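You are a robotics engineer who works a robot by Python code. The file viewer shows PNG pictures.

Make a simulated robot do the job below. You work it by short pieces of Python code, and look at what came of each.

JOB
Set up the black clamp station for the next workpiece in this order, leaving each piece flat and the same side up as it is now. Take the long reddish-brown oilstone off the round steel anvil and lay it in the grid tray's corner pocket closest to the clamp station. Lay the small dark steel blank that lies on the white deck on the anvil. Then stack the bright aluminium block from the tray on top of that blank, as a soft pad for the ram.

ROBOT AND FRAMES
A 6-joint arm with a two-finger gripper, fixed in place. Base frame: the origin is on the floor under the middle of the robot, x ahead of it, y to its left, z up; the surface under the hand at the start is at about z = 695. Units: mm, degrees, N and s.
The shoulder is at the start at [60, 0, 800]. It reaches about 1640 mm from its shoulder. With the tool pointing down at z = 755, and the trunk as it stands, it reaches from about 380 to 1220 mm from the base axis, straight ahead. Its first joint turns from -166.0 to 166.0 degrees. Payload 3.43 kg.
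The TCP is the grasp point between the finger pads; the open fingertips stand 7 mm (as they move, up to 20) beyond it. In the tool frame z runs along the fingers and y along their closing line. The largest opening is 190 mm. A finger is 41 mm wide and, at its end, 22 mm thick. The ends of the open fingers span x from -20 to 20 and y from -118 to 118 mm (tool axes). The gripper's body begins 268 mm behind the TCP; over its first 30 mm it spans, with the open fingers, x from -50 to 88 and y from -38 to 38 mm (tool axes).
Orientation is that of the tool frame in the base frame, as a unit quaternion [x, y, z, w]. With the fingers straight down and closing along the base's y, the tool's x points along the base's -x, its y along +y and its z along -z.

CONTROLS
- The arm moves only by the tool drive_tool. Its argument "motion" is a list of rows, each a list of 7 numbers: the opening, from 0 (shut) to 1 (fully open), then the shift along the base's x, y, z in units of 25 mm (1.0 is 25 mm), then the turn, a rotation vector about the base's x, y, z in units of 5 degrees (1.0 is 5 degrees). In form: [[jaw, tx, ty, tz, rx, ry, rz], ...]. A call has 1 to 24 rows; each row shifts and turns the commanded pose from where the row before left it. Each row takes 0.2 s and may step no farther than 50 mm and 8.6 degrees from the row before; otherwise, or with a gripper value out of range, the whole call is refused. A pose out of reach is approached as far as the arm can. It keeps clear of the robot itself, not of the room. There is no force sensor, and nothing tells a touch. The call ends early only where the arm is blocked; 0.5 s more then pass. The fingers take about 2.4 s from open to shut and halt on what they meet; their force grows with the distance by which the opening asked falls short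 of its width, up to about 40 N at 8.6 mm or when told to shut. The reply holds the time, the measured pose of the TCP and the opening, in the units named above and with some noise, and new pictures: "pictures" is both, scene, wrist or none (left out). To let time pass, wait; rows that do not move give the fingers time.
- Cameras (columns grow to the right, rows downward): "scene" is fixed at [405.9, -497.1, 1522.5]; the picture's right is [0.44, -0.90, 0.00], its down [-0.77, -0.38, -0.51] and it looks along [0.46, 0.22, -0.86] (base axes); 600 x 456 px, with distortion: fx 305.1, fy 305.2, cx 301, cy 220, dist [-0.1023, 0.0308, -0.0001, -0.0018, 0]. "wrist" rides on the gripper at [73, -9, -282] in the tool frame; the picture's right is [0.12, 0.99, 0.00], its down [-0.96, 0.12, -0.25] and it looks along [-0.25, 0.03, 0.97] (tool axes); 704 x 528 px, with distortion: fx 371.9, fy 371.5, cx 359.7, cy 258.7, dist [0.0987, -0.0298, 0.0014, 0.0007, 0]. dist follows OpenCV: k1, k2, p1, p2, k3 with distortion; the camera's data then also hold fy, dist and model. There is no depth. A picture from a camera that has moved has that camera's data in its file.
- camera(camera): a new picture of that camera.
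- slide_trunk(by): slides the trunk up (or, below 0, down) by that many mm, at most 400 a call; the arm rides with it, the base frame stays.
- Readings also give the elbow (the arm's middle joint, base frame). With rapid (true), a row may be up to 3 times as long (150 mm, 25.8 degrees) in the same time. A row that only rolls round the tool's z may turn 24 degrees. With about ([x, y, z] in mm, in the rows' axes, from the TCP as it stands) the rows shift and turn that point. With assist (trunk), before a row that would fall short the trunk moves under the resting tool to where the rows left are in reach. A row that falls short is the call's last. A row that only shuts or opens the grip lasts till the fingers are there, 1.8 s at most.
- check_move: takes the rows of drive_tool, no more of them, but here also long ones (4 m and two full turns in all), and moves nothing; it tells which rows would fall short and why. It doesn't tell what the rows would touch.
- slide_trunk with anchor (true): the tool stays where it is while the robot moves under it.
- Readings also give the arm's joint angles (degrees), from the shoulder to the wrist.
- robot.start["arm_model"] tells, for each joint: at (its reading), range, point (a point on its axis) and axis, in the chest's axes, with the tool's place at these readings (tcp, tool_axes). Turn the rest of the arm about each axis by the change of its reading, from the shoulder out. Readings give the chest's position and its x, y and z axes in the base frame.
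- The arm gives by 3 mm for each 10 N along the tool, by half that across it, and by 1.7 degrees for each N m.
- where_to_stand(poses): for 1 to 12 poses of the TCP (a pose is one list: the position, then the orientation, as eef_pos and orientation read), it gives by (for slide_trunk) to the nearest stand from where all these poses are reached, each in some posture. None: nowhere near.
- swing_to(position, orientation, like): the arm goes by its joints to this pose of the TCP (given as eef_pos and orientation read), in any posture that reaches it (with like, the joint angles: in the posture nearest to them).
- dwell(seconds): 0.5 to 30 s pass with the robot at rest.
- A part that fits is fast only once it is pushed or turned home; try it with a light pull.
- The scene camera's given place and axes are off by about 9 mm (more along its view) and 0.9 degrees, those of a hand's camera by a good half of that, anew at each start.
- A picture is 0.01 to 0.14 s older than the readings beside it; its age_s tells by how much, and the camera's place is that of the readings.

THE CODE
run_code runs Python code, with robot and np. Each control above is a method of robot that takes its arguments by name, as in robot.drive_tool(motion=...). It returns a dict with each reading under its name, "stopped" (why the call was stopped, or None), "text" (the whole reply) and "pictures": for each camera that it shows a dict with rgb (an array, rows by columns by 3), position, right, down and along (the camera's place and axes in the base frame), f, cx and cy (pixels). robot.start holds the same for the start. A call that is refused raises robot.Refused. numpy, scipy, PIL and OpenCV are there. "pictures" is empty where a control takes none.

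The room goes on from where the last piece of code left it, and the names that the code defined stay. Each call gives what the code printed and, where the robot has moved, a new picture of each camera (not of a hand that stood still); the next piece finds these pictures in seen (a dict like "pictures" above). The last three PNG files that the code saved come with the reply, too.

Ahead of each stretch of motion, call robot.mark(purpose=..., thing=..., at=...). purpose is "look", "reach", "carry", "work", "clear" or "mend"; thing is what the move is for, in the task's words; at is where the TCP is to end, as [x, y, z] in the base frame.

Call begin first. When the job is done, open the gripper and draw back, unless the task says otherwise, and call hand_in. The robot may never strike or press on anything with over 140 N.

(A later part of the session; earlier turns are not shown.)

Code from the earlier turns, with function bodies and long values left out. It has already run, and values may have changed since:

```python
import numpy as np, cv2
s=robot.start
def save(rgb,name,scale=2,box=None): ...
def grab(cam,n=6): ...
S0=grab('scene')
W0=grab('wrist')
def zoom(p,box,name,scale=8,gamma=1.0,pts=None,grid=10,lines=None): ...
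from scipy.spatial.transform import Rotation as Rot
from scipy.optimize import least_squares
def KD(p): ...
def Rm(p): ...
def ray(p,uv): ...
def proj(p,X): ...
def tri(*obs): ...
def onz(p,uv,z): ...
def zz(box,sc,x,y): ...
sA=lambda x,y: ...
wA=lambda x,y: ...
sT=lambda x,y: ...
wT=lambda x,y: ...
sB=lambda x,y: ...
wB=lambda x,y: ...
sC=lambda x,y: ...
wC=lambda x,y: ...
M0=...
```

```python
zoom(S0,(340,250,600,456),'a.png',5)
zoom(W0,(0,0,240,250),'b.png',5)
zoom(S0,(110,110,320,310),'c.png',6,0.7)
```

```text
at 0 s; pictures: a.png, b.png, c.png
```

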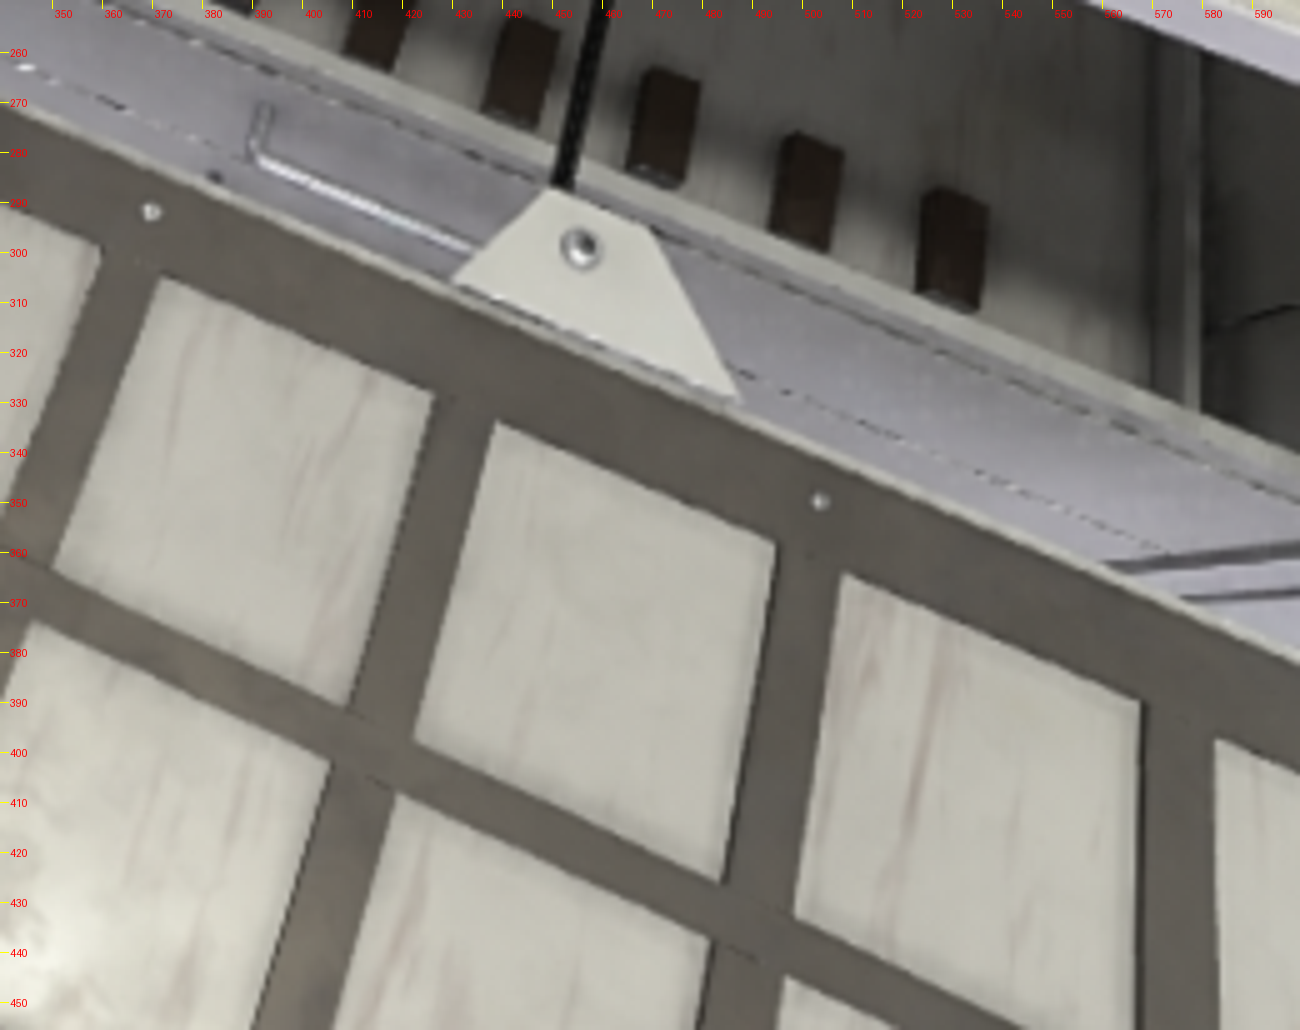

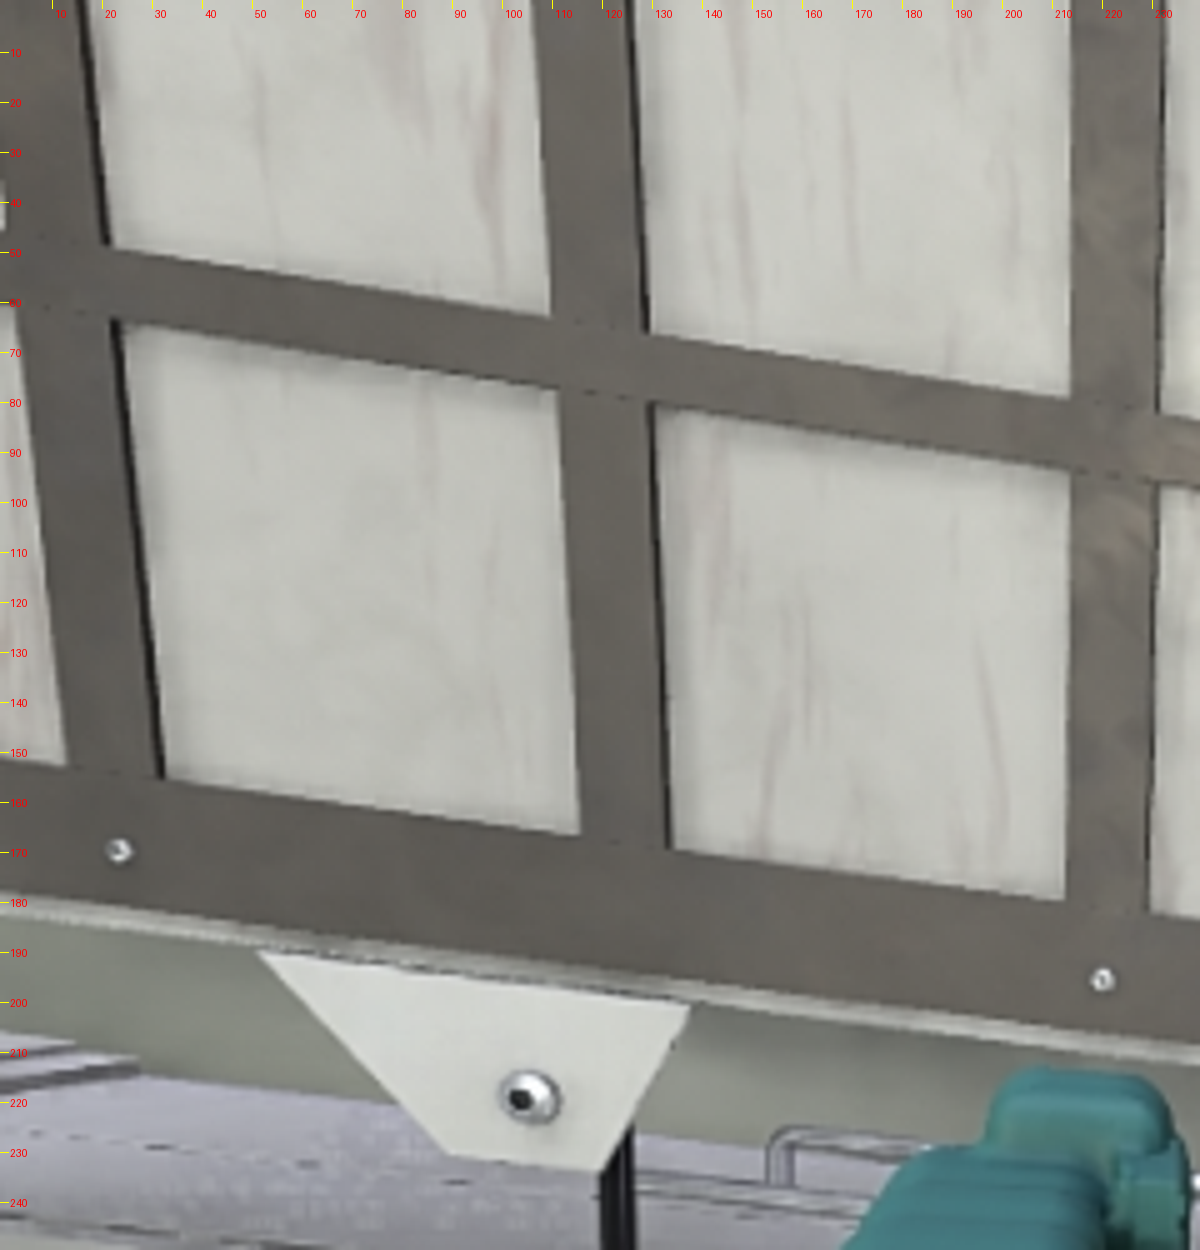

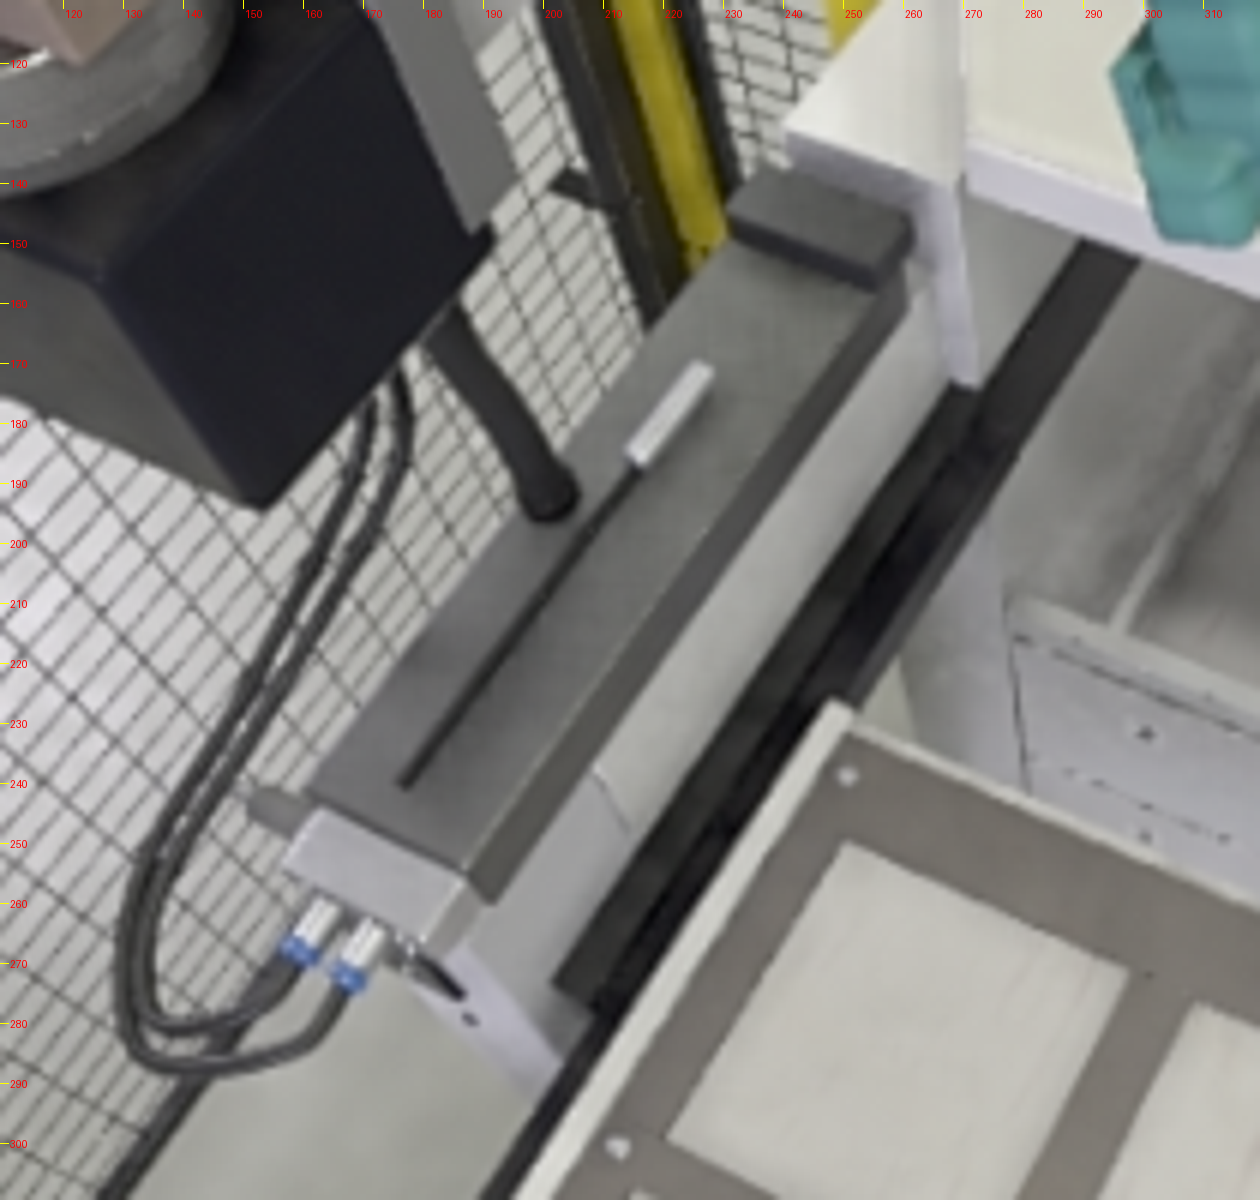

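```python
zoom(W0,(380,90,560,380),'a.png',4.5,0.7)
```

```text
at 0 s; pictures: a.png
```

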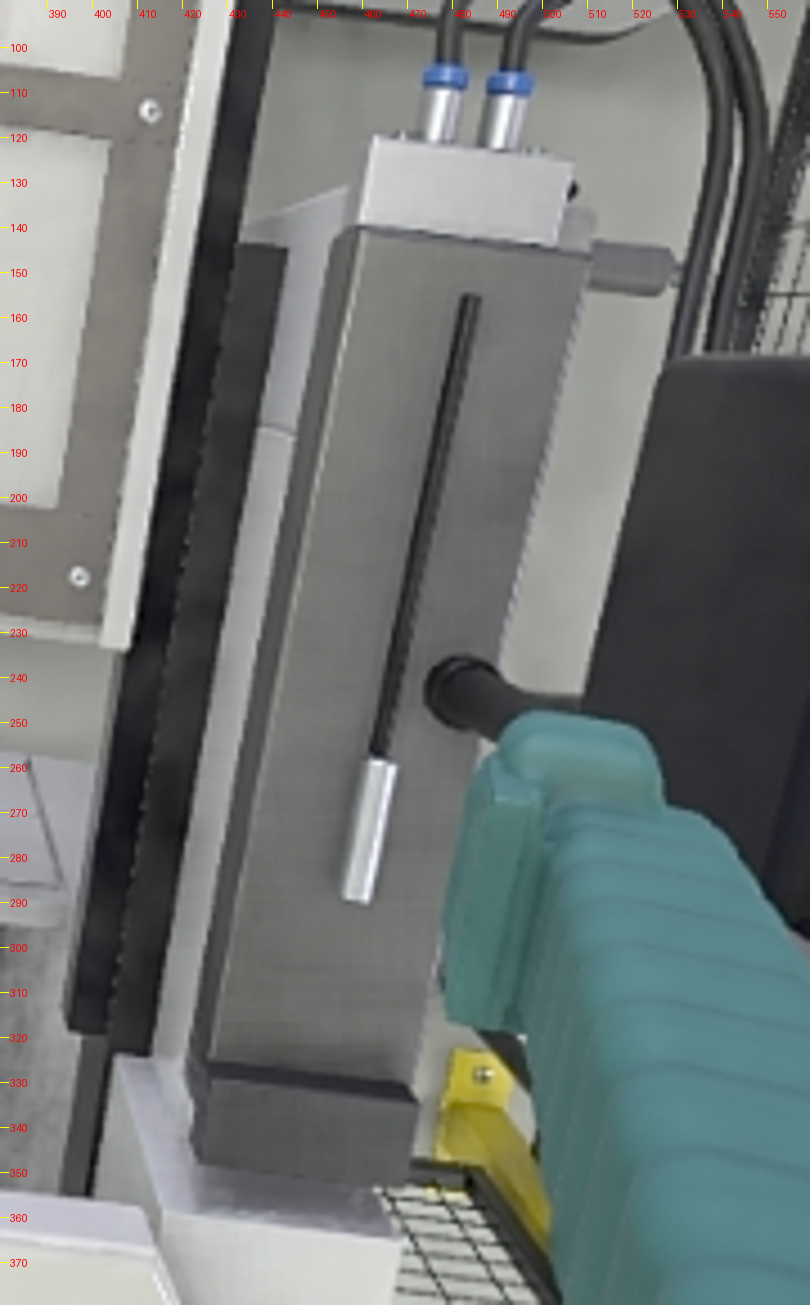

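```python
sU=lambda x,y:zz((340,250),5,x,y); wU=lambda x,y:zz((0,0),5,x,y)
sV=lambda x,y:zz((110,110),6,x,y); wV=lambda x,y:zz((380,90),4.5,x,y)
sF=lambda x,y:zz((155,60),7,x,y); wL=lambda x,y:zz((185,205),10,x,y); wR=lambda x,y:zz((470,240),10,x,y)
M0.update({
'screw4':(sU(820,501),wU(119,850)),
'r_a':(sU(161,277),wU(1066,901)),
'r_b':(sU(437,398),wU(668,848)),
'r_c':(sU(351,708),wU(647,401)),
'r_d':(sU(52,567),wU(1070,472)),
's_a':(sU(496,420),wU(581,835)),
's_b':(sU(782,546),wU(157,778)),
's_c':(sU(727,884),wU(110,317)),
's_d':(sU(414,740),wU(558,391)),
't_a':(sT(155,560),wT(1137,592)),
't_b':(sT(460,714),wT(709,534)),
'u_a':(sT(527,750),wT(616,521)),
'u_b':(sT(865,918),wT(173,455)),
'tab1':(sU(548,186),wU(599,1171)),
'tab2':(sU(649,228),wU(448,1153)),
'tab3':(sU(742,402),wU(256,951)),
'tabs':(sU(581,247),wU(530,1097)),
'blue1':(sV(349,976),wV(445,76)),
'blue2':(sV(301,949),wV(510,83)),
'rod':(sV(404,787),wV(471,296)),
'cyl1':(sV(636,462),wV(383,760)),
'blk':(sV(466,877),wV(357,224)),
'traycorner':(sV(833,699),wV(128,649)),
})
views={'S0':('scene',S0),'W0':('wrist',W0)}
OBS={k:[('S0',a),('W0',b)] for k,(a,b) in M0.items()}
SIG={k:0.5 for k in OBS}
for k in ['anv_hole','cyl1','blk','rod','traycorner','blue1','blue2','tabs']: SIG[k]=1.0
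tool0=(np.array(s['eef_pos']),Rot.from_quat(s['orientation']))
def corr(p,d):
    q=dict(p); R=Rm(p); q['position']=np.array(p['position'])+R@d[:3]
    R2=R@Rot.from_rotvec(np.radians(d[3:6])).as_matrix()
    q['right'],q['down'],q['along']=R2.T; return q
def istray(k): return k[:2] in('p_','q_','r_','s_','t_','u_')
FOBS=[('W0',(1,1),wR(203,272)),('W0',(-1,1),wR(92,767)),('W0',(1,-1),wL(507,312)),('W0',(-1,-1),wL(492,828)),('S0',(1,1),sF(198,178)),('S0',(-1,1),sF(303,82))]
def bundle(ztray=(698,4),verbose=True,extra=None):
    names=list(OBS); X0=[tri(*[(views[v][1],uv) for v,uv in OBS[k]])[0] for k in names]
    vn=[v for v in views if views[v][0]=='wrist']
    def unpack(x):
        V={}
        for v,(c,p) in views.items():
            V[v]=corr(p,x[0:6]) if c=='scene' else corr(corr(p,x[6:12]),x[16+6*vn.index(v):22+6*vn.index(v)])
        return V,dict(zip(names,x[16+6*len(vn):].reshape(-1,3)))
    byv={v:[(i,uv,SIG.get(k,0.5)) for i,k in enumerate(names) for vv,uv in OBS[k] if vv==v] for v in views}
    def res(x):
        V,P=unpack(x); PP=x[16+6*len(vn):].reshape(-1,3)
        r=[x[0:3]/[4,4,8],x[3:6]/0.55,x[6:9]/[2.5,2.5,4],x[9:12]/0.33]
        for i in range(len(vn)): r.append(x[16+6*i:22+6*i]/[.4,.4,.4,.05,.05,.05])
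        for v,L in byv.items():
            if L: r.append(((proj(V[v],PP[[l[0] for l in L]])-np.array([l[1] for l in L]))/np.array([l[2] for l in L])[:,None]).ravel())
        r.append([(P[k][2]-x[12])/0.5 for k in names if istray(k)])
        r.append([(x[12]-ztray[0])/ztray[1],(x[14]-96)/1.5])
        for v,(sx,sy),uv in FOBS:
            r.append((proj(V[v],tool0[0]+tool0[1].apply([sx*x[13],sy*x[14],x[15]]))[0]-uv)/1.5)
        if extra: r.append(extra(V,P))
        return np.concatenate([np.ravel(a) for a in r])
    x0=np.concatenate([np.zeros(12),[700,20,96,-20],np.zeros(6*len(vn)),np.ravel(X0)])
    so=least_squares(res,x0,loss='soft_l1',f_scale=2,x_scale='jac')
    V,P=unpack(so.x)
    cov=np.linalg.inv(so.jac.T@so.jac); sd=np.sqrt(np.diag(cov))
    if verbose:
        print('cost',so.cost,len(so.fun)-len(x0)); print(np.round(so.x[:16],2).tolist()); print(np.round(sd[:16],2).tolist())
        for i,k in enumerate(names):
            print(k,P[k],sd[16+6*len(vn):].reshape(-1,3)[i],[round(float(np.linalg.norm(proj(V[v],P[k])[0]-uv)),1) for v,uv in OBS[k]])
    return so.x,V,P
x,V,P=bundle(ztray=(698,100))
```

```text
cost 21.076286743511908 77
[1.28, 3.88, -3.65, -0.49, 0.84, 0.28, -0.52, -2.46, -2.61, 0.15, 0.02, -0.27, 703.78, 18.49, 88.18, -33.25]
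[2.58, 4.06, 4.92, 0.3, 0.25, 0.22, 1.15, 1.56, 3.71, 0.26, 0.2, 0.22, 13.25, 0.61, 1.63, 5.25]
st_top_near [ 627.1  -71.2 1207.6] [1.6 3.7 5.9] [0.6, 0.2]
st_top_far [ 677.3  -68.9 1205.6] [1.5 3.8 6.1] [0.1, 0.0]
st_bot_near [ 627.9  -68.8 1181.8] [1.6 3.7 6.2] [0.2, 0.1]
st_bot_far [ 677.   -70.  1183.5] [1.5 3.8 6.4] [0.0, 0.0]
anv_hole [ 614.   -17.1 1180.4] [2.  5.3 6.9] [1.3, 0.5]
screw1 [ 710.9 -197.   709.7] [ 3.2  2.6 14.7] [0.1, 0.1]
screw2 [ 503.4 -197.2  709.1] [ 4.4  2.7 13.9] [0.2, 0.1]
screw3 [ 711.4 -573.5  707.9] [ 3.3  5.8 14. ] [0.2, 0.1]
p_a [ 681.4 -212.   703.8] [ 3.1  2.4 13.3] [0.3, 0.2]
p_b [ 681.3 -366.7  703.8] [ 3.1  2.8 13.3] [0.3, 0.2]
p_c [ 517.1 -367.9  703.8] [ 4.3  2.8 13.3] [0.5, 0.3]
p_d [ 516.9 -211.9  703.8] [ 4.2  2.5 13.3] [0.2, 0.1]
q_a [ 681.3 -400.8  703.8] [ 3.1  3.2 13.3] [0.3, 0.2]
q_b [ 681.7 -556.   703.8] [ 3.3  5.4 13.3] [0.3, 0.2]
q_c [ 517.1 -557.   703.8] [ 4.4  5.5 13.3] [0.6, 0.4]
q_d [ 517.6 -401.1  703.8] [ 4.3  3.2 13.3] [0.2, 0.1]
bl_top_near [1055.4 -460.6  941.9] [ 7.1  3.8 10.7] [0.3, 0.2]
bl_top_far [1097.3 -442.8  939.3] [ 8.   3.7 10.9] [0.1, 0.1]
bl_bot_near [1055.4 -460.1  917.2] [ 7.2  3.9 11.1] [0.1, 0.0]
bl_bot_far [1094.4 -441.9  917.9] [ 8.   3.7 11.4] [0.2, 0.1]
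al1 [ 465.6 -444.4  724.1] [ 4.9  3.7 13.2] [0.2, 0.1]
al2 [ 451.6 -485.3  723. ] [ 5.1  4.3 13.2] [0.2, 0.1]
al3 [ 358.7 -451.7  727.5] [ 6.4  3.9 13. ] [0.2, 0.1]
al4 [ 373.4 -411.1  724.4] [ 6.2  3.4 13.1] [0.0, 0.0]
screw4 [ 711.9 -953.   706.1] [ 4.1 12.8 14.1] [0.1, 0.1]
r_a [ 681.3 -590.6  703.8] [ 3.3  6.  13.3] [0.4, 0.3]
r_b [ 681.6 -747.7  703.7] [ 3.6  8.7 13.3] [0.5, 0.3]
r_c [ 516.4 -747.9  703.8] [ 4.7  8.7 13.3] [0.5, 0.4]
r_d [ 517.5 -590.5  703.8] [ 4.4  6.  13.3] [0.2, 0.2]
s_a [ 681.9 -780.6  703.8] [ 3.6  9.3 13.3] [0.2, 0.1]
s_b [ 681.8 -938.2  703.8] [ 4.  12.1 13.3] [0.2, 0.1]
s_c [ 516.2 -937.6  703.8] [ 5.  12.2 13.3] [0.3, 0.2]
s_d [ 516.9 -780.3  703.7] [ 4.7  9.3 13.3] [0.4, 0.3]
t_a [ 491.4 -212.   703.7] [ 4.6  2.5 13.3] [0.3, 0.2]
t_b [ 491.7 -367.7  703.8] [ 4.6  2.8 13.3] [0.2, 0.1]
u_a [ 491.5 -401.   703.8] [ 4.6  3.2 13.3] [0.3, 0.2]
u_b [ 491.5 -557.6  703.8] [ 4.7  5.5 13.3] [0.3, 0.2]
tab1 [ 819.3 -775.7  709.9] [ 4.4  9.5 14.1] [0.0, 0.0]
tab2 [ 819.6 -835.6  708.9] [ 4.5 10.6 14.1] [0.1, 0.1]
tab3 [ 744.5 -902.3  710.2] [ 4.1 11.8 14. ] [0.1, 0.1]
tabs [ 790.5 -799.8  712.9] [ 5.  10.8 15.8] [0.0, 0.0]
blue1 [ 497.1 -106.1  833.3] [ 4.2  4.3 13.1] [0.3, 0.2]
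blue2 [497.4 -82.8 835.9] [ 4.2  4.7 13.1] [0.2, 0.1]
rod [572.9 -84.1 847.8] [ 3.3  4.7 13.3] [0.1, 0.1]
cyl1 [752.1 -83.  853.9] [ 4.   5.1 14.5] [0.2, 0.1]
blk [ 552.  -130.1  844.2] [ 3.5  3.9 13.1] [0.0, 0.0]
traycorner [ 742.7 -169.8  715. ] [ 4.4  4.  17.8] [0.3, 0.2]
at 0 s; pictures: none, as the robot has not moved
```

```python
import inspect
def bundle(ztray=(698,4),verbose=True,extra=None,show=None):
    names=list(OBS); X0=[tri(*[(views[v][1],uv) for v,uv in OBS[k]])[0] for k in names]
    vn=[v for v in views if views[v][0]=='wrist']
    def unpack(x):
        V={}
        for v,(c,p) in views.items():
            V[v]=corr(p,x[0:6]) if c=='scene' else corr(corr(p,x[6:12]),x[16+6*vn.index(v):22+6*vn.index(v)])
        return V,dict(zip(names,x[16+6*len(vn):].reshape(-1,3)))
    byv={v:[(i,uv,SIG.get(k,0.5)) for i,k in enumerate(names) for vv,uv in OBS[k] if vv==v] for v in views}
    def res(x):
        V,P=unpack(x); PP=x[16+6*len(vn):].reshape(-1,3)
        r=[x[0:3]/[4,4,8],x[3:6]/0.55,x[6:9]/[2.5,2.5,4],x[9:12]/0.33]
        for i in range(len(vn)): r.append(x[16+6*i:22+6*i]/[.4,.4,.4,.05,.05,.05])
        for v,L in byv.items():
            if L: r.append(((proj(V[v],PP[[l[0] for l in L]])-np.array([l[1] for l in L]))/np.array([l[2] for l in L])[:,None]).ravel())
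        r.append([(P[k][2]-x[12])/0.5 for k in names if istray(k)])
        r.append([(x[12]-ztray[0])/ztray[1],(x[14]-90)/6])
        for v,(sx,sy),uv in FOBS:
            r.append((proj(V[v],tool0[0]+tool0[1].apply([sx*x[13],sy*x[14],x[15]]))[0]-uv)/1.5)
        if extra: r.append(extra(V,P))
        return np.concatenate([np.ravel(a) for a in r])
    x0=np.concatenate([np.zeros(12),[700,20,90,-20],np.zeros(6*len(vn)),np.ravel(X0)])
    so=least_squares(res,x0,loss='soft_l1',f_scale=2,x_scale='jac')
    V,P=unpack(so.x)
    cov=np.linalg.inv(so.jac.T@so.jac); sd=np.sqrt(np.diag(cov))
    if verbose:
        print('cost',so.cost,len(so.fun)-len(x0)); print(np.round(so.x[:16],2).tolist()); print(np.round(sd[:16],2).tolist())
        for i,k in enumerate(names):
            if show is None or any(k.startswith(a) for a in show):
                print(k,P[k],sd[16+6*len(vn):].reshape(-1,3)[i],[round(float(np.linalg.norm(proj(V[v],P[k])[0]-uv)),1) for v,uv in OBS[k]])
    return so.x,V,P
x,V,P=bundle(show=['st','anv','p_','bl_','al','screw'])
Sc,Wc=V['S0'],V['W0']
zt=(P['st_top_near'][2]+P['st_top_far'][2])/2; zb=(P['st_bot_near'][2]+P['st_bot_far'][2])/2
print('stone top',zt,zb)
for q in [(127,297),(293,174),(620,478),(779,336)]: print(onz(Sc,sA(*q),zt))
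print('bot',onz(Sc,sA(188,381),zb))
pts=[onz(Sc,sA(*q),zb) for q in [(243,415),(218,480),(232,540),(290,585),(400,603),(500,592),(600,560),(520,232),(600,221),(700,240),(780,272)]]
pts+=[onz(Wc,wA(*q),zb) for q in [(440,385),(530,298),(640,225),(780,167),(305,850),(340,950),(420,1050)]]
pts=np.array(pts);print(pts)
print('holes',[onz(Sc,sA(*q),zb) for q in [(289,490),(440,550)]],[onz(Wc,wA(*q),zb) for q in [(780,313),(556,968)]])
sR=lambda x,y:zz((0,0),6,x,y)
for q in [(457,150),(612,198),(662,165),(655,205),(683,140),(728,150),(760,125),(505,68),(508,130)]:
    o,d=ray(Sc,sR(*q)); print(q,[o+d*(xx-o[0])/d[0] for xx in (640,670,700,720)])
print('base',tri((Sc,sA(693,850)),(Wc,wA(92,88))))
```

```text
cost 13.369122019689662 77
[1.86, 3.66, -2.26, -0.52, 0.84, 0.31, -0.35, -2.11, -0.64, 0.11, 0.0, -0.24, 699.88, 18.28, 86.67, -34.62]
[2.5, 2.73, 4.03, 0.26, 0.25, 0.22, 1.12, 1.4, 3.48, 0.25, 0.2, 0.22, 3.97, 0.56, 1.24, 3.87]
st_top_near [ 628.3  -71.4 1206.4] [1.4 2.3 3.6] [0.6, 0.2]
st_top_far [ 678.3  -69.2 1204.5] [1.5 2.5 3.7] [0.0, 0.0]
st_bot_near [ 629.1  -69.  1180.6] [1.5 2.3 3.6] [0.2, 0.1]
st_bot_far [ 678.1  -70.2 1182.3] [1.5 2.4 3.8] [0.0, 0.0]
anv_hole [ 615.3  -17.4 1179.2] [1.8 3.9 4.7] [1.4, 0.5]
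screw1 [ 712.6 -196.7  706.7] [3.2 2.4 7.2] [0.1, 0.1]
screw2 [ 504.6 -196.7  705.7] [3.2 2.5 6.3] [0.2, 0.2]
screw3 [ 712.9 -573.9  704.4] [3.3 3.3 6.2] [0.2, 0.1]
p_a [ 683.1 -211.5  699.9] [3.1 2.3 4. ] [0.3, 0.2]
p_b [ 683.  -366.7  699.9] [3.1 2.3 4. ] [0.3, 0.2]
p_c [ 518.3 -367.7  699.9] [3.2 2.3 4. ] [0.5, 0.3]
p_d [ 518.1 -211.3  699.9] [3.2 2.4 4. ] [0.2, 0.1]
bl_top_near [1057.3 -460.9  939.5] [4.6 2.5 5.5] [0.3, 0.2]
bl_top_far [1099.5 -443.1  936.7] [5.  2.5 5.7] [0.1, 0.1]
bl_bot_near [1057.4 -460.4  914.6] [4.6 2.6 5.6] [0.1, 0.1]
bl_bot_far [1096.5 -442.2  915.3] [5.1 2.6 5.9] [0.2, 0.1]
al1 [ 466.6 -444.4  720.4] [3.3 2.6 5.6] [0.2, 0.2]
al2 [ 452.6 -485.4  719.1] [3.4 2.8 5.5] [0.2, 0.1]
al3 [ 359.4 -451.7  723.4] [3.7 2.7 5.4] [0.1, 0.1]
al4 [ 374.1 -411.   720.5] [3.7 2.6 5.5] [0.0, 0.0]
screw4 [ 713.3 -954.7  702.2] [4.1 6.4 5.9] [0.1, 0.1]
stone top 1205.4500113481947 1181.432076070791
[ 629.5   77.9 1205.5]
[ 677.6   78.5 1205.5]
[ 629.3  -71.1 1205.5]
[ 677.5  -70.4 1205.5]
bot [ 630.6   82.  1181.4]
[[ 627.3   59.8 1181.4]
 [ 609.    47.3 1181.4]
 [ 596.3   28.4 1181.4]
 [ 591.5    4.8 1181.4]
 [ 597.4  -22.4 1181.4]
 [ 608.8  -40.4 1181.4]
 [ 625.   -53.6 1181.4]
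 [ 703.5   49.5 1181.4]
 [ 714.5   34.1 1181.4]
 [ 718.4    5.5 1181.4]
 [ 716.6  -21.4 1181.4]
 [ 628.   -54.4 1181.4]
 [ 616.8  -47.6 1181.4]
 [ 607.2  -38.2 1181.4]
 [ 599.1  -25.2 1181.4]
 [ 686.8  -52.9 1181.4]
 [ 699.2  -45.1 1181.4]
 [ 711.   -31.9 1181.4]]
holes [array([ 613.3,   29.2, 1181.4]), array([ 613. ,  -18.1, 1181.4])] [array([ 615.5,  -19.6, 1181.4]), array([ 698.1,  -19.1, 1181.4])]
(457, 150) [array([ 640. ,  -72.9, 1333.4]), array([ 670. ,  -18.7, 1309.5]), array([ 700. ,   35.4, 1285.6]), array([ 720. ,   71.5, 1269.6])]
(612, 198) [array([ 640. , -117.7, 1332.1]), array([ 670. ,  -69.3, 1308. ]), array([ 700. ,  -20.8, 1283.9]), array([ 720. ,   11.4, 1267.9])]
(662, 165) [array([ 640. , -139.4, 1342.9]), array([ 670. ,  -93.7, 1320.2]), array([ 700. ,  -48. , 1297.4]), array([ 720. ,  -17.5, 1282.3])]
(655, 205) [array([ 640. , -130.8, 1333.3]), array([ 670. ,  -84. , 1309.3]), array([ 700. ,  -37.2, 1285.4]), array([ 720. ,   -6. , 1269.4])]
(683, 140) [array([ 640. , -149.6, 1349.6]), array([ 670. , -105.2, 1327.7]), array([ 700. ,  -60.8, 1305.8]), array([ 720. ,  -31.2, 1291.2])]
(728, 150) [array([ 640. , -161.7, 1349.9]), array([ 670. , -118.8, 1328.1]), array([ 700. ,  -75.9, 1306.2]), array([ 720. ,  -47.3, 1291.7])]
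(760, 125) [array([ 640. , -174.2, 1356.8]), array([ 670. , -132.9, 1335.9]), array([ 700. ,  -91.6, 1314.9]), array([ 720. ,  -64. , 1300.9])]
(505, 68) [array([ 640. , -105.3, 1355.2]), array([ 670. ,  -55.3, 1334. ]), array([ 700. ,   -5.3, 1312.8]), array([ 720. ,   28.1, 1298.7])]
(508, 130) [array([ 640. ,  -94.9, 1341.5]), array([ 670. ,  -43.5, 1318.6]), array([ 700. ,    7.8, 1295.7]), array([ 720. ,   42. , 1280.4])]
base (array([ 596.3,  -74.5, 1130.3]), [0.3, 0.3])
at 0 s; pictures: none, as the robot has not moved
```

```python
print('anvil rear',[onz(Wc,wA(*q),1181.4) for q in [(480,1095),(700,1128),(905,1152)]])
print('base rear',[onz(Wc,wA(*q),1131) for q in [(5,957),(270,982)]],onz(Sc,sA(1035,485),1131),onz(Sc,sA(860,435),1131),onz(Sc,sA(203,634),1131))
def onx(p,uv,xx):
    o,d=ray(p,uv); return o+d*(xx-o[0])/d[0]
def ony(p,uv,yy):
    o,d=ray(p,uv); return o+d*(yy-o[1])/d[1]
for q in [(380,20),(500,225),(822,0),(1035,485)]: print(q,onx(Sc,sA(*q),725))
a=np.array(S0['rgb']).clip(0,255)
zoom(S0,(40,0,170,60),'a.png',10,0.6)
zoom(W0,(440,200,704,528),'b.png',4,0.6)
zoom(S0,(130,0,360,170),'c.png',5,0.7)
```

```text
anvil rear [array([ 716. ,  -23. , 1181.4]), array([ 716.8,    4.2, 1181.4]), array([ 716.6,   29.1, 1181.4])]
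base rear [array([ 719.8,  -53. , 1131. ]), array([ 718.7,  -15.3, 1131. ])] [ 722.9  -69.9 1131. ] [ 719.8  -16.5 1131. ] [ 598.    86.5 1131. ]
(380, 20) [ 725.    95.6 1212.3]
(500, 225) [ 725.    95.9 1157.2]
(822, 0) [ 725.   -65.3 1252.5]
(1035, 485) [ 725.   -67.1 1128.5]
at 0 s; pictures: a.png, b.png, c.png
```

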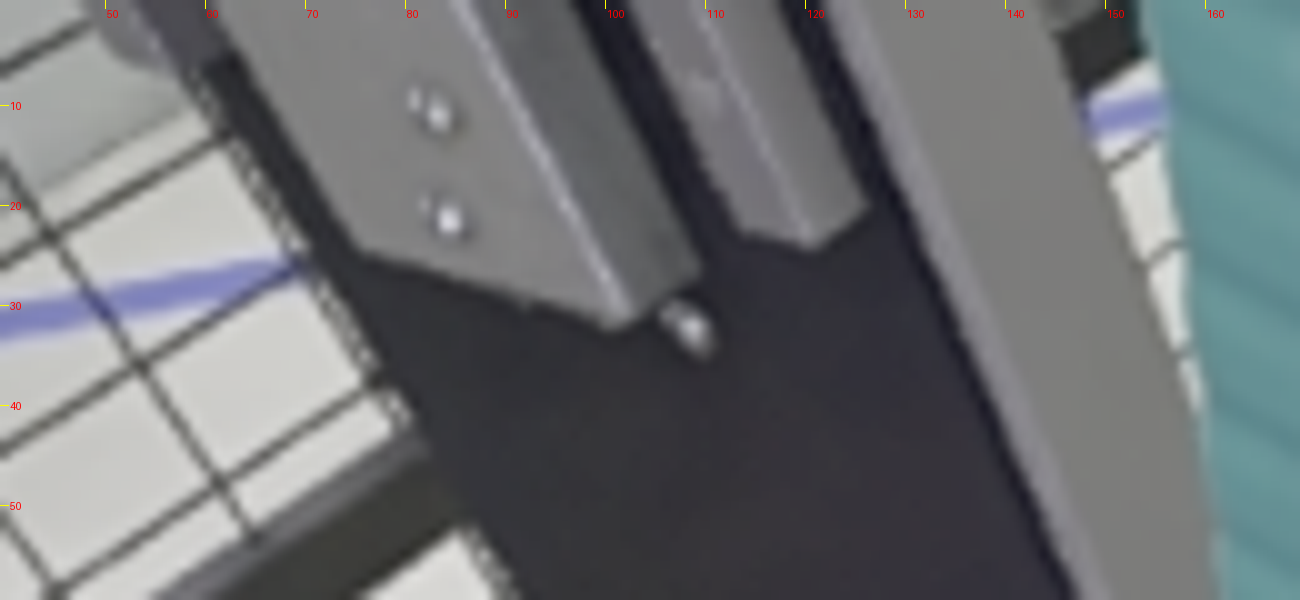

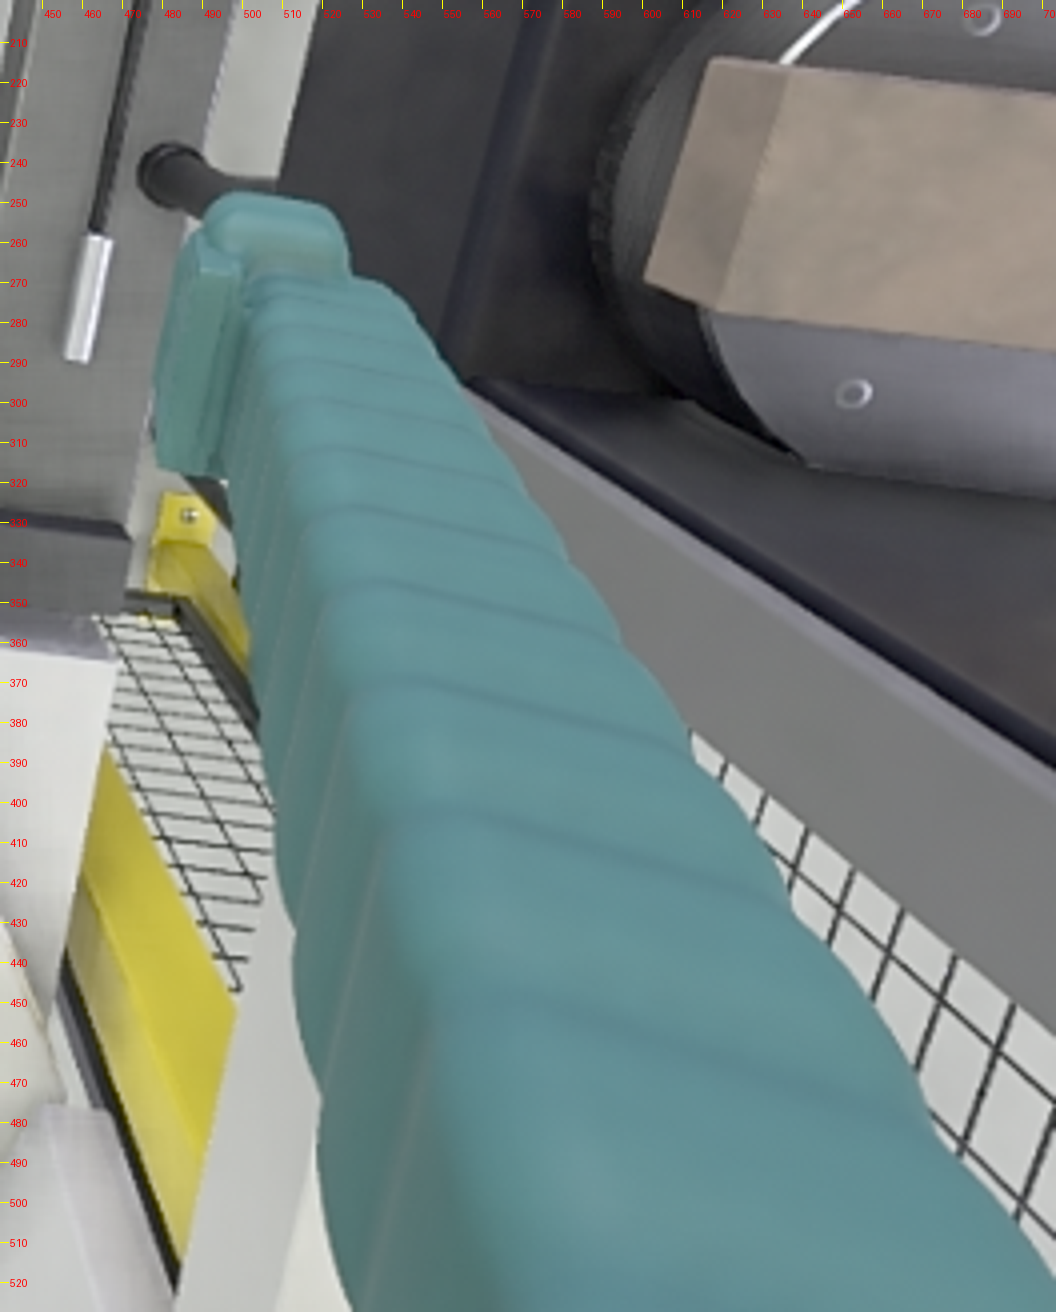

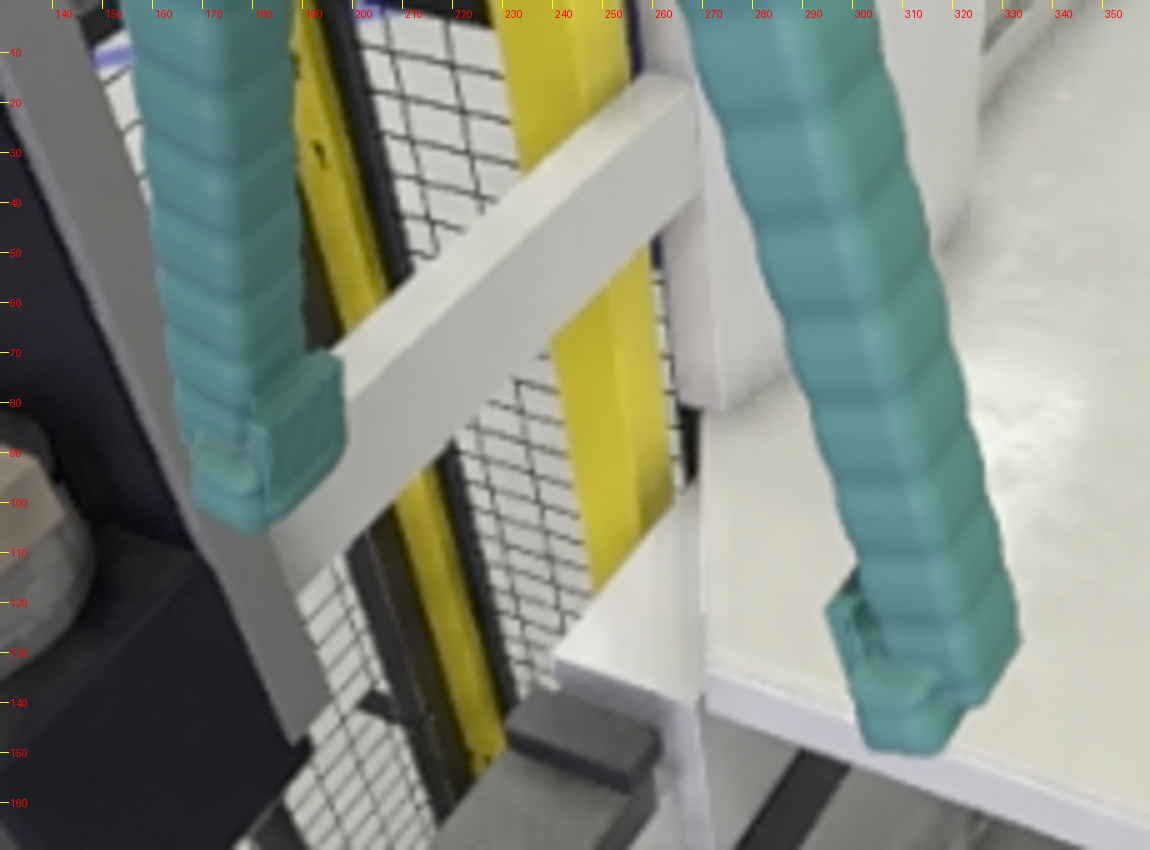

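```python
def totool(X): return tool0[1].inv().apply(np.array(X)-tool0[0])
wZ=lambda x,y:zz((440,200),4,x,y); sZ=lambda x,y:zz((130,0),5,x,y)
for hw in (8,12,16):
    print('hw',hw)
    print(' outer wrist',[totool(onx(Wc,wZ(*q),687.9-hw)).round(0).tolist() for q in [(405,295),(470,390),(620,640),(795,915),(930,1130),(1050,1290)]])
    print(' outer scene',[totool(onx(Sc,sZ(*q),687.9+hw)).round(0).tolist() for q in [(985,700),(1019,640),(985,460),(935,250),(880,20)]])
    print(' inner scene',[totool(onx(Sc,sZ(*q),687.9-hw)).round(0).tolist() for q in [(858,560),(810,400),(750,220),(680,10)]])
    print(' +y outer scene',[totool(onx(Sc,sZ(*q),687.9-hw)).round(0).tolist() for q in [(178,420),(160,290),(148,150),(130,10)]])
print('tip wrist',[totool(onx(Wc,wZ(*q),687.9-20)).round(0).tolist() for q in [(205,220),(235,195),(320,207),(348,245)]])
print('tip scene',[totool(onx(Sc,sZ(*q),687.9-20)).round(0).tolist() for q in [(193,490),(245,532),(268,525),(870,748),(935,752)]])
```

```text
hw 8
 outer wrist [[8.0, 143.0, 7.0], [8.0, 125.0, -54.0], [8.0, 96.0, -138.0], [8.0, 82.0, -182.0], [8.0, 75.0, -202.0], [8.0, 73.0, -213.0]]
 outer scene [[-8.0, -123.0, 6.0], [-8.0, -131.0, -19.0], [-8.0, -117.0, -70.0], [-8.0, -102.0, -118.0], [-8.0, -88.0, -162.0]]
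 inner scene [[8.0, -92.0, -43.0], [8.0, -79.0, -84.0], [8.0, -66.0, -124.0], [8.0, -53.0, -163.0]]
 +y outer scene [[8.0, 135.0, -16.0], [8.0, 121.0, -62.0], [8.0, 106.0, -104.0], [8.0, 95.0, -138.0]]
hw 12
 outer wrist [[12.0, 134.0, -10.0], [12.0, 116.0, -68.0], [12.0, 90.0, -147.0], [12.0, 77.0, -188.0], [12.0, 70.0, -207.0], [12.0, 68.0, -217.0]]
 outer scene [[-12.0, -122.0, 10.0], [-12.0, -130.0, -15.0], [-12.0, -116.0, -67.0], [-12.0, -100.0, -116.0], [-12.0, -86.0, -160.0]]
 inner scene [[12.0, -94.0, -47.0], [12.0, -81.0, -87.0], [12.0, -68.0, -126.0], [12.0, -55.0, -165.0]]
 +y outer scene [[12.0, 130.0, -20.0], [12.0, 116.0, -65.0], [12.0, 101.0, -106.0], [12.0, 91.0, -140.0]]
hw 16
 outer wrist [[16.0, 125.0, -28.0], [16.0, 108.0, -81.0], [16.0, 83.0, -156.0], [16.0, 71.0, -194.0], [16.0, 65.0, -211.0], [16.0, 63.0, -221.0]]
 outer scene [[-16.0, -121.0, 14.0], [-16.0, -129.0, -12.0], [-16.0, -114.0, -64.0], [-16.0, -98.0, -113.0], [-16.0, -84.0, -158.0]]
 inner scene [[16.0, -96.0, -50.0], [16.0, -83.0, -91.0], [16.0, -70.0, -129.0], [16.0, -58.0, -167.0]]
 +y outer scene [[16.0, 125.0, -24.0], [16.0, 111.0, -69.0], [16.0, 97.0, -109.0], [16.0, 86.0, -143.0]]
tip wrist [[20.0, 99.0, -2.0], [20.0, 116.0, 30.0], [20.0, 133.0, 27.0], [20.0, 122.0, -9.0]]
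tip scene [[20.0, 126.0, -2.0], [20.0, 110.0, 9.0], [20.0, 99.0, 2.0], [20.0, -102.0, 8.0], [20.0, -120.0, 1.0]]
at 0 s; pictures: none, as the robot has not moved
```

```python
R0=Rot.from_quat([0,1,0,0])
def RT(yaw,tilt): return Rot.from_euler('z',yaw,degrees=True)*Rot.from_euler('y',-tilt,degrees=True)*R0
cmd=dict(p=np.array([687.7,-280.3,1224.1]),yaw=0.,tilt=0.,w=190.)
from scipy.interpolate import BSpline
def plan(ctrl,vmax=42,wmax=6.5,ramp=2.5,start=None,n=None):
    """ctrl: control points [x,y,z,yaw,tilt,width]; clamped B-spline from the commanded pose"""
    c=start or cmd
    C=np.array([[*c['p'],c['yaw'],c['tilt'],c['w']]]+[list(a) for a in ctrl],float)
    k=min(2,len(C)-1); t=np.r_[[0]*k,np.linspace(0,1,len(C)-k+1),[1]*k]
    u=np.linspace(0,1,600); Q=BSpline(t,C,k)(u)
    d=np.diff(Q,axis=0)
    ds=np.maximum(np.linalg.norm(d[:,:3],axis=1)/vmax,np.hypot(d[:,3],d[:,4])/wmax)+1e-9
    S=np.r_[0,np.cumsum(ds)]
    N=n or max(2,int(np.ceil(S[-1]+ramp-1)))
    v=np.minimum(1,np.minimum(np.arange(1,N+1),np.arange(N,0,-1))/ramp); f=np.cumsum(v)/v.sum()
    return np.array([[np.interp(a*S[-1],S,Q[:,j]) for j in range(6)] for a in f])
def rows_of(Q,start=None):
    c=start or cmd; p=c['p']; R=RT(c['yaw'],c['tilt']); out=[]
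    for q in Q:
        R2=RT(q[3],q[4]); rv=(R2*R.inv()).as_rotvec(degrees=True)
        out.append([float(np.clip(q[5]/190,0,1)),*((q[:3]-p)/25).tolist(),*(rv/5).tolist()]); p=q[:3]; R=R2
    return out
def drive(Q,pictures='none'):
    Q=np.array(Q,float)
    for i in range(0,len(Q),24):
        q=Q[i:i+24]; r=robot.drive_tool(motion=rows_of(q),pictures=pictures)
        cmd.update(p=q[-1,:3].copy(),yaw=q[-1,3],tilt=q[-1,4],w=q[-1,5])
        err=np.array(r['eef_pos'])-cmd['p']; er=(Rot.from_quat(r['orientation'])*RT(cmd['yaw'],cmd['tilt']).inv()).as_rotvec(degrees=True)
        print('t',r['time_s'],'pos',r['eef_pos'],'err',err,'rot err',np.round(er,2).tolist(),'w',r['gripper_width'],'J',r['joint angles'],'elbow',r['elbow'],'trunk',r['trunk travel left (down, up)'],'stopped',r['stopped'])
        if r['stopped']: print(r['text']); break
    return r
Q=plan([[555,-235,1305,0,12,185],[550,3,1320,0,25,180]])
print(Q)
ck=robot.check_move(motion=rows_of(Q)); print(ck['text'])
def pose(p,yaw,tilt): return [*p,*RT(yaw,tilt).as_quat()]
print(robot.where_to_stand(poses=[pose([655,3,1208],0,25),pose([600,-289,722],90,25),pose([1095,-490,942],-66,25),pose([1060,-420,1040],-66,25),pose([413,-448,722],-20,25)])['text'])
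```

```text
[[ 674.1 -275.  1232.4    0.     1.3  189.5]
 [ 648.2 -260.7 1248.5    0.     3.9  188.4]
 [ 619.6 -235.9 1266.7    0.     7.3  187. ]
 [ 596.4 -204.4 1282.     0.    10.6  185.6]
 [ 578.8 -168.3 1294.3    0.    13.8  184.4]
 [ 566.2 -129.3 1303.7    0.    16.8  183.2]
 [ 557.8  -88.7 1310.8    0.    19.6  182.1]
 [ 552.7  -47.2 1315.9    0.    22.1  181.1]
 [ 550.5  -13.8 1318.8    0.    24.1  180.4]
 [ 550.     3.  1320.     0.    25.   180. ]]
every row is in reach
by: 0.0
at 0 s; pictures: scene, wrist
```

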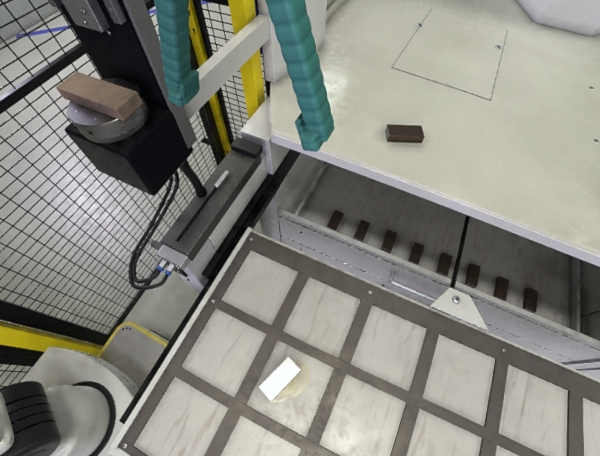

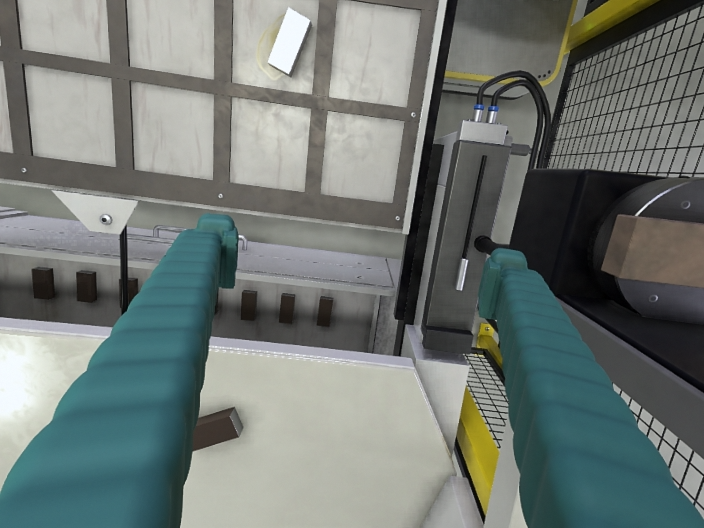

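```python
robot.mark(purpose='reach',thing='oilstone',at=[655,3,1208])
r=drive(Q)
W1=grab('wrist',4); S1=grab('scene',4); r1=r
print({k:v for k,v in W1.items() if k!='rgb'})
zoom(W1,(0,0,704,528),'a.png',2,0.8,grid=50)
```

```text
t 2.7 pos [548.9, 4.2, 1320.4] err [-1.1  1.2  0.4] rot err [-0.09, 0.04, -0.14] w 180.8 J [-0.7, -16.7, 0.0, 88.6, -0.3, 83.2, 0.8] elbow [-97.4, -4.2, 1493.0] trunk [-175.0, 65.0] stopped None
{'position': array([ 364.2,   -5.6, 1544. ]), 'right': array([-0.1,  1. , -0. ]), 'down': array([0.8, 0.1, 0.6]), 'along': array([ 0.6,  0. , -0.8]), 'f': 371.9, 'cx': 359.7, 'cy': 258.7, 'fy': 371.5, 'dist': array([ 0.1, -0. ,  0. ,  0. ,  0. ]), 'model': 'radial', 'age_s': 0.025}
at 3 s; pictures: scene, wrist, a.png
```

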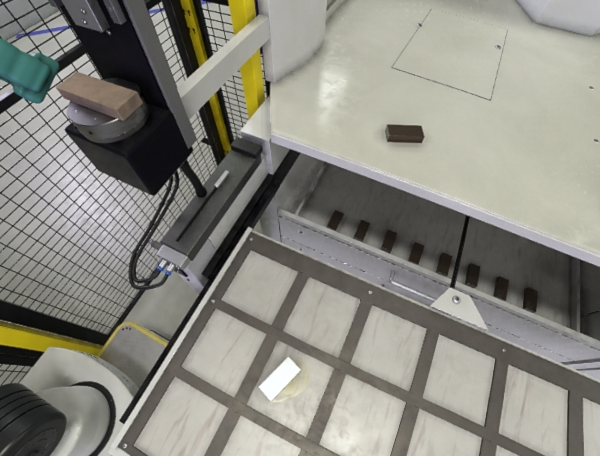

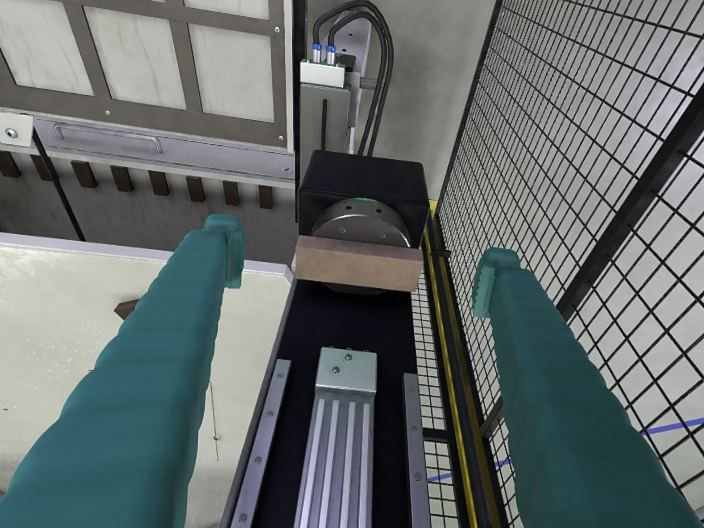

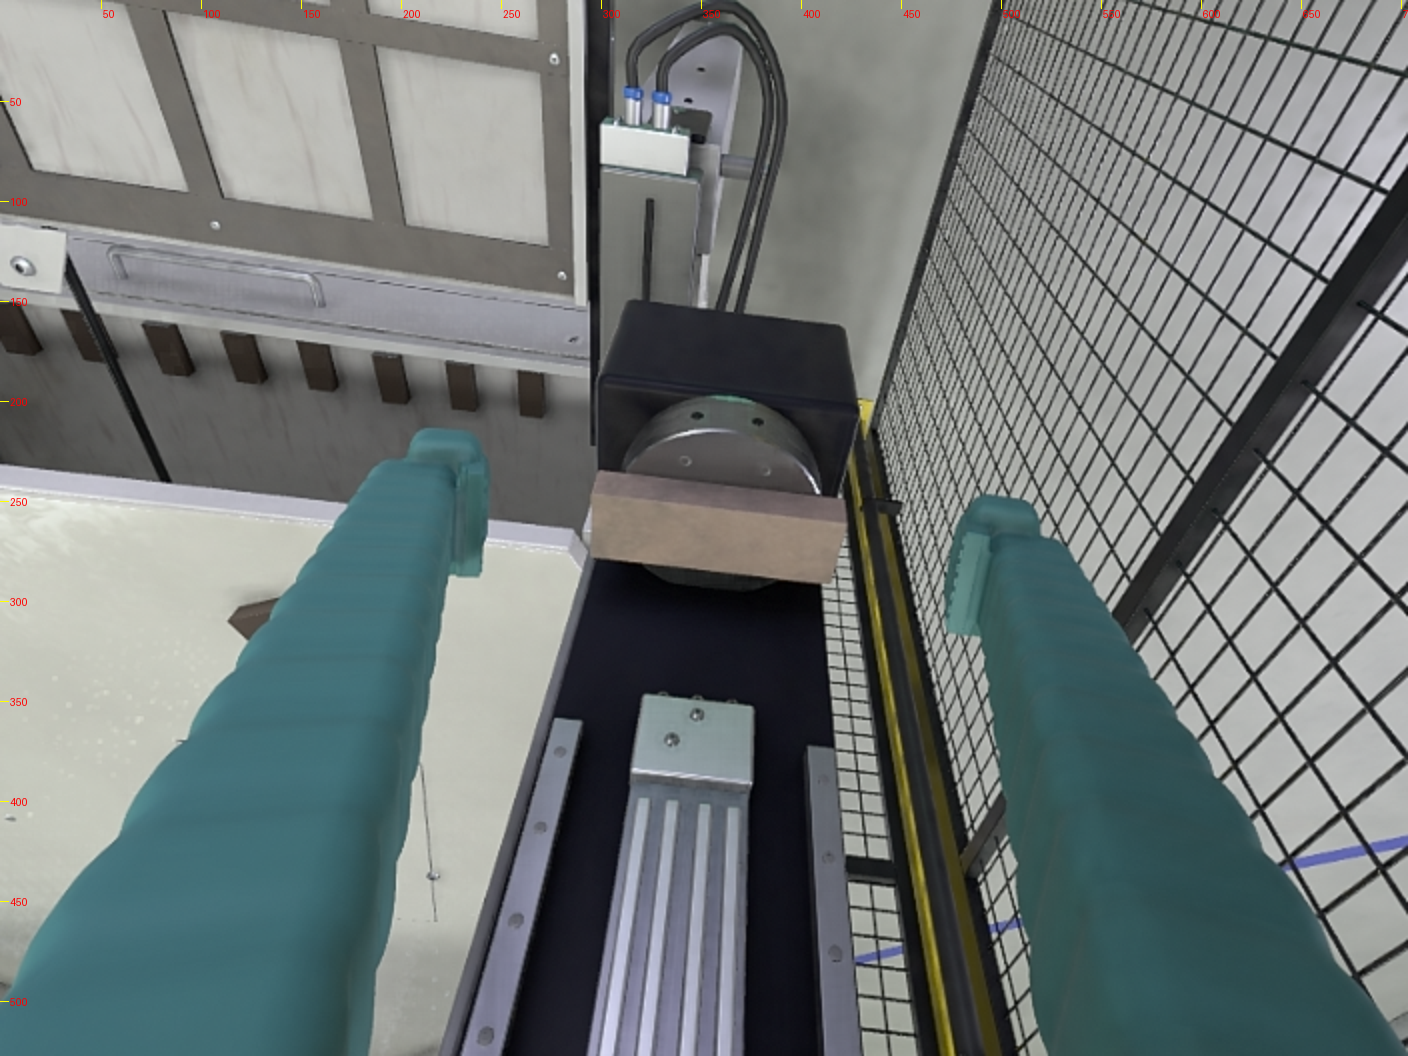

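```python
zoom(W1,(285,180,440,305),'a.png',9,0.7)
zoom(W1,(0,0,350,150),'b.png',4.2,1)
zoom(W1,(265,330,430,430),'c.png',8,0.7)
```

```text
at 3 s; pictures: a.png, b.png, c.png
```

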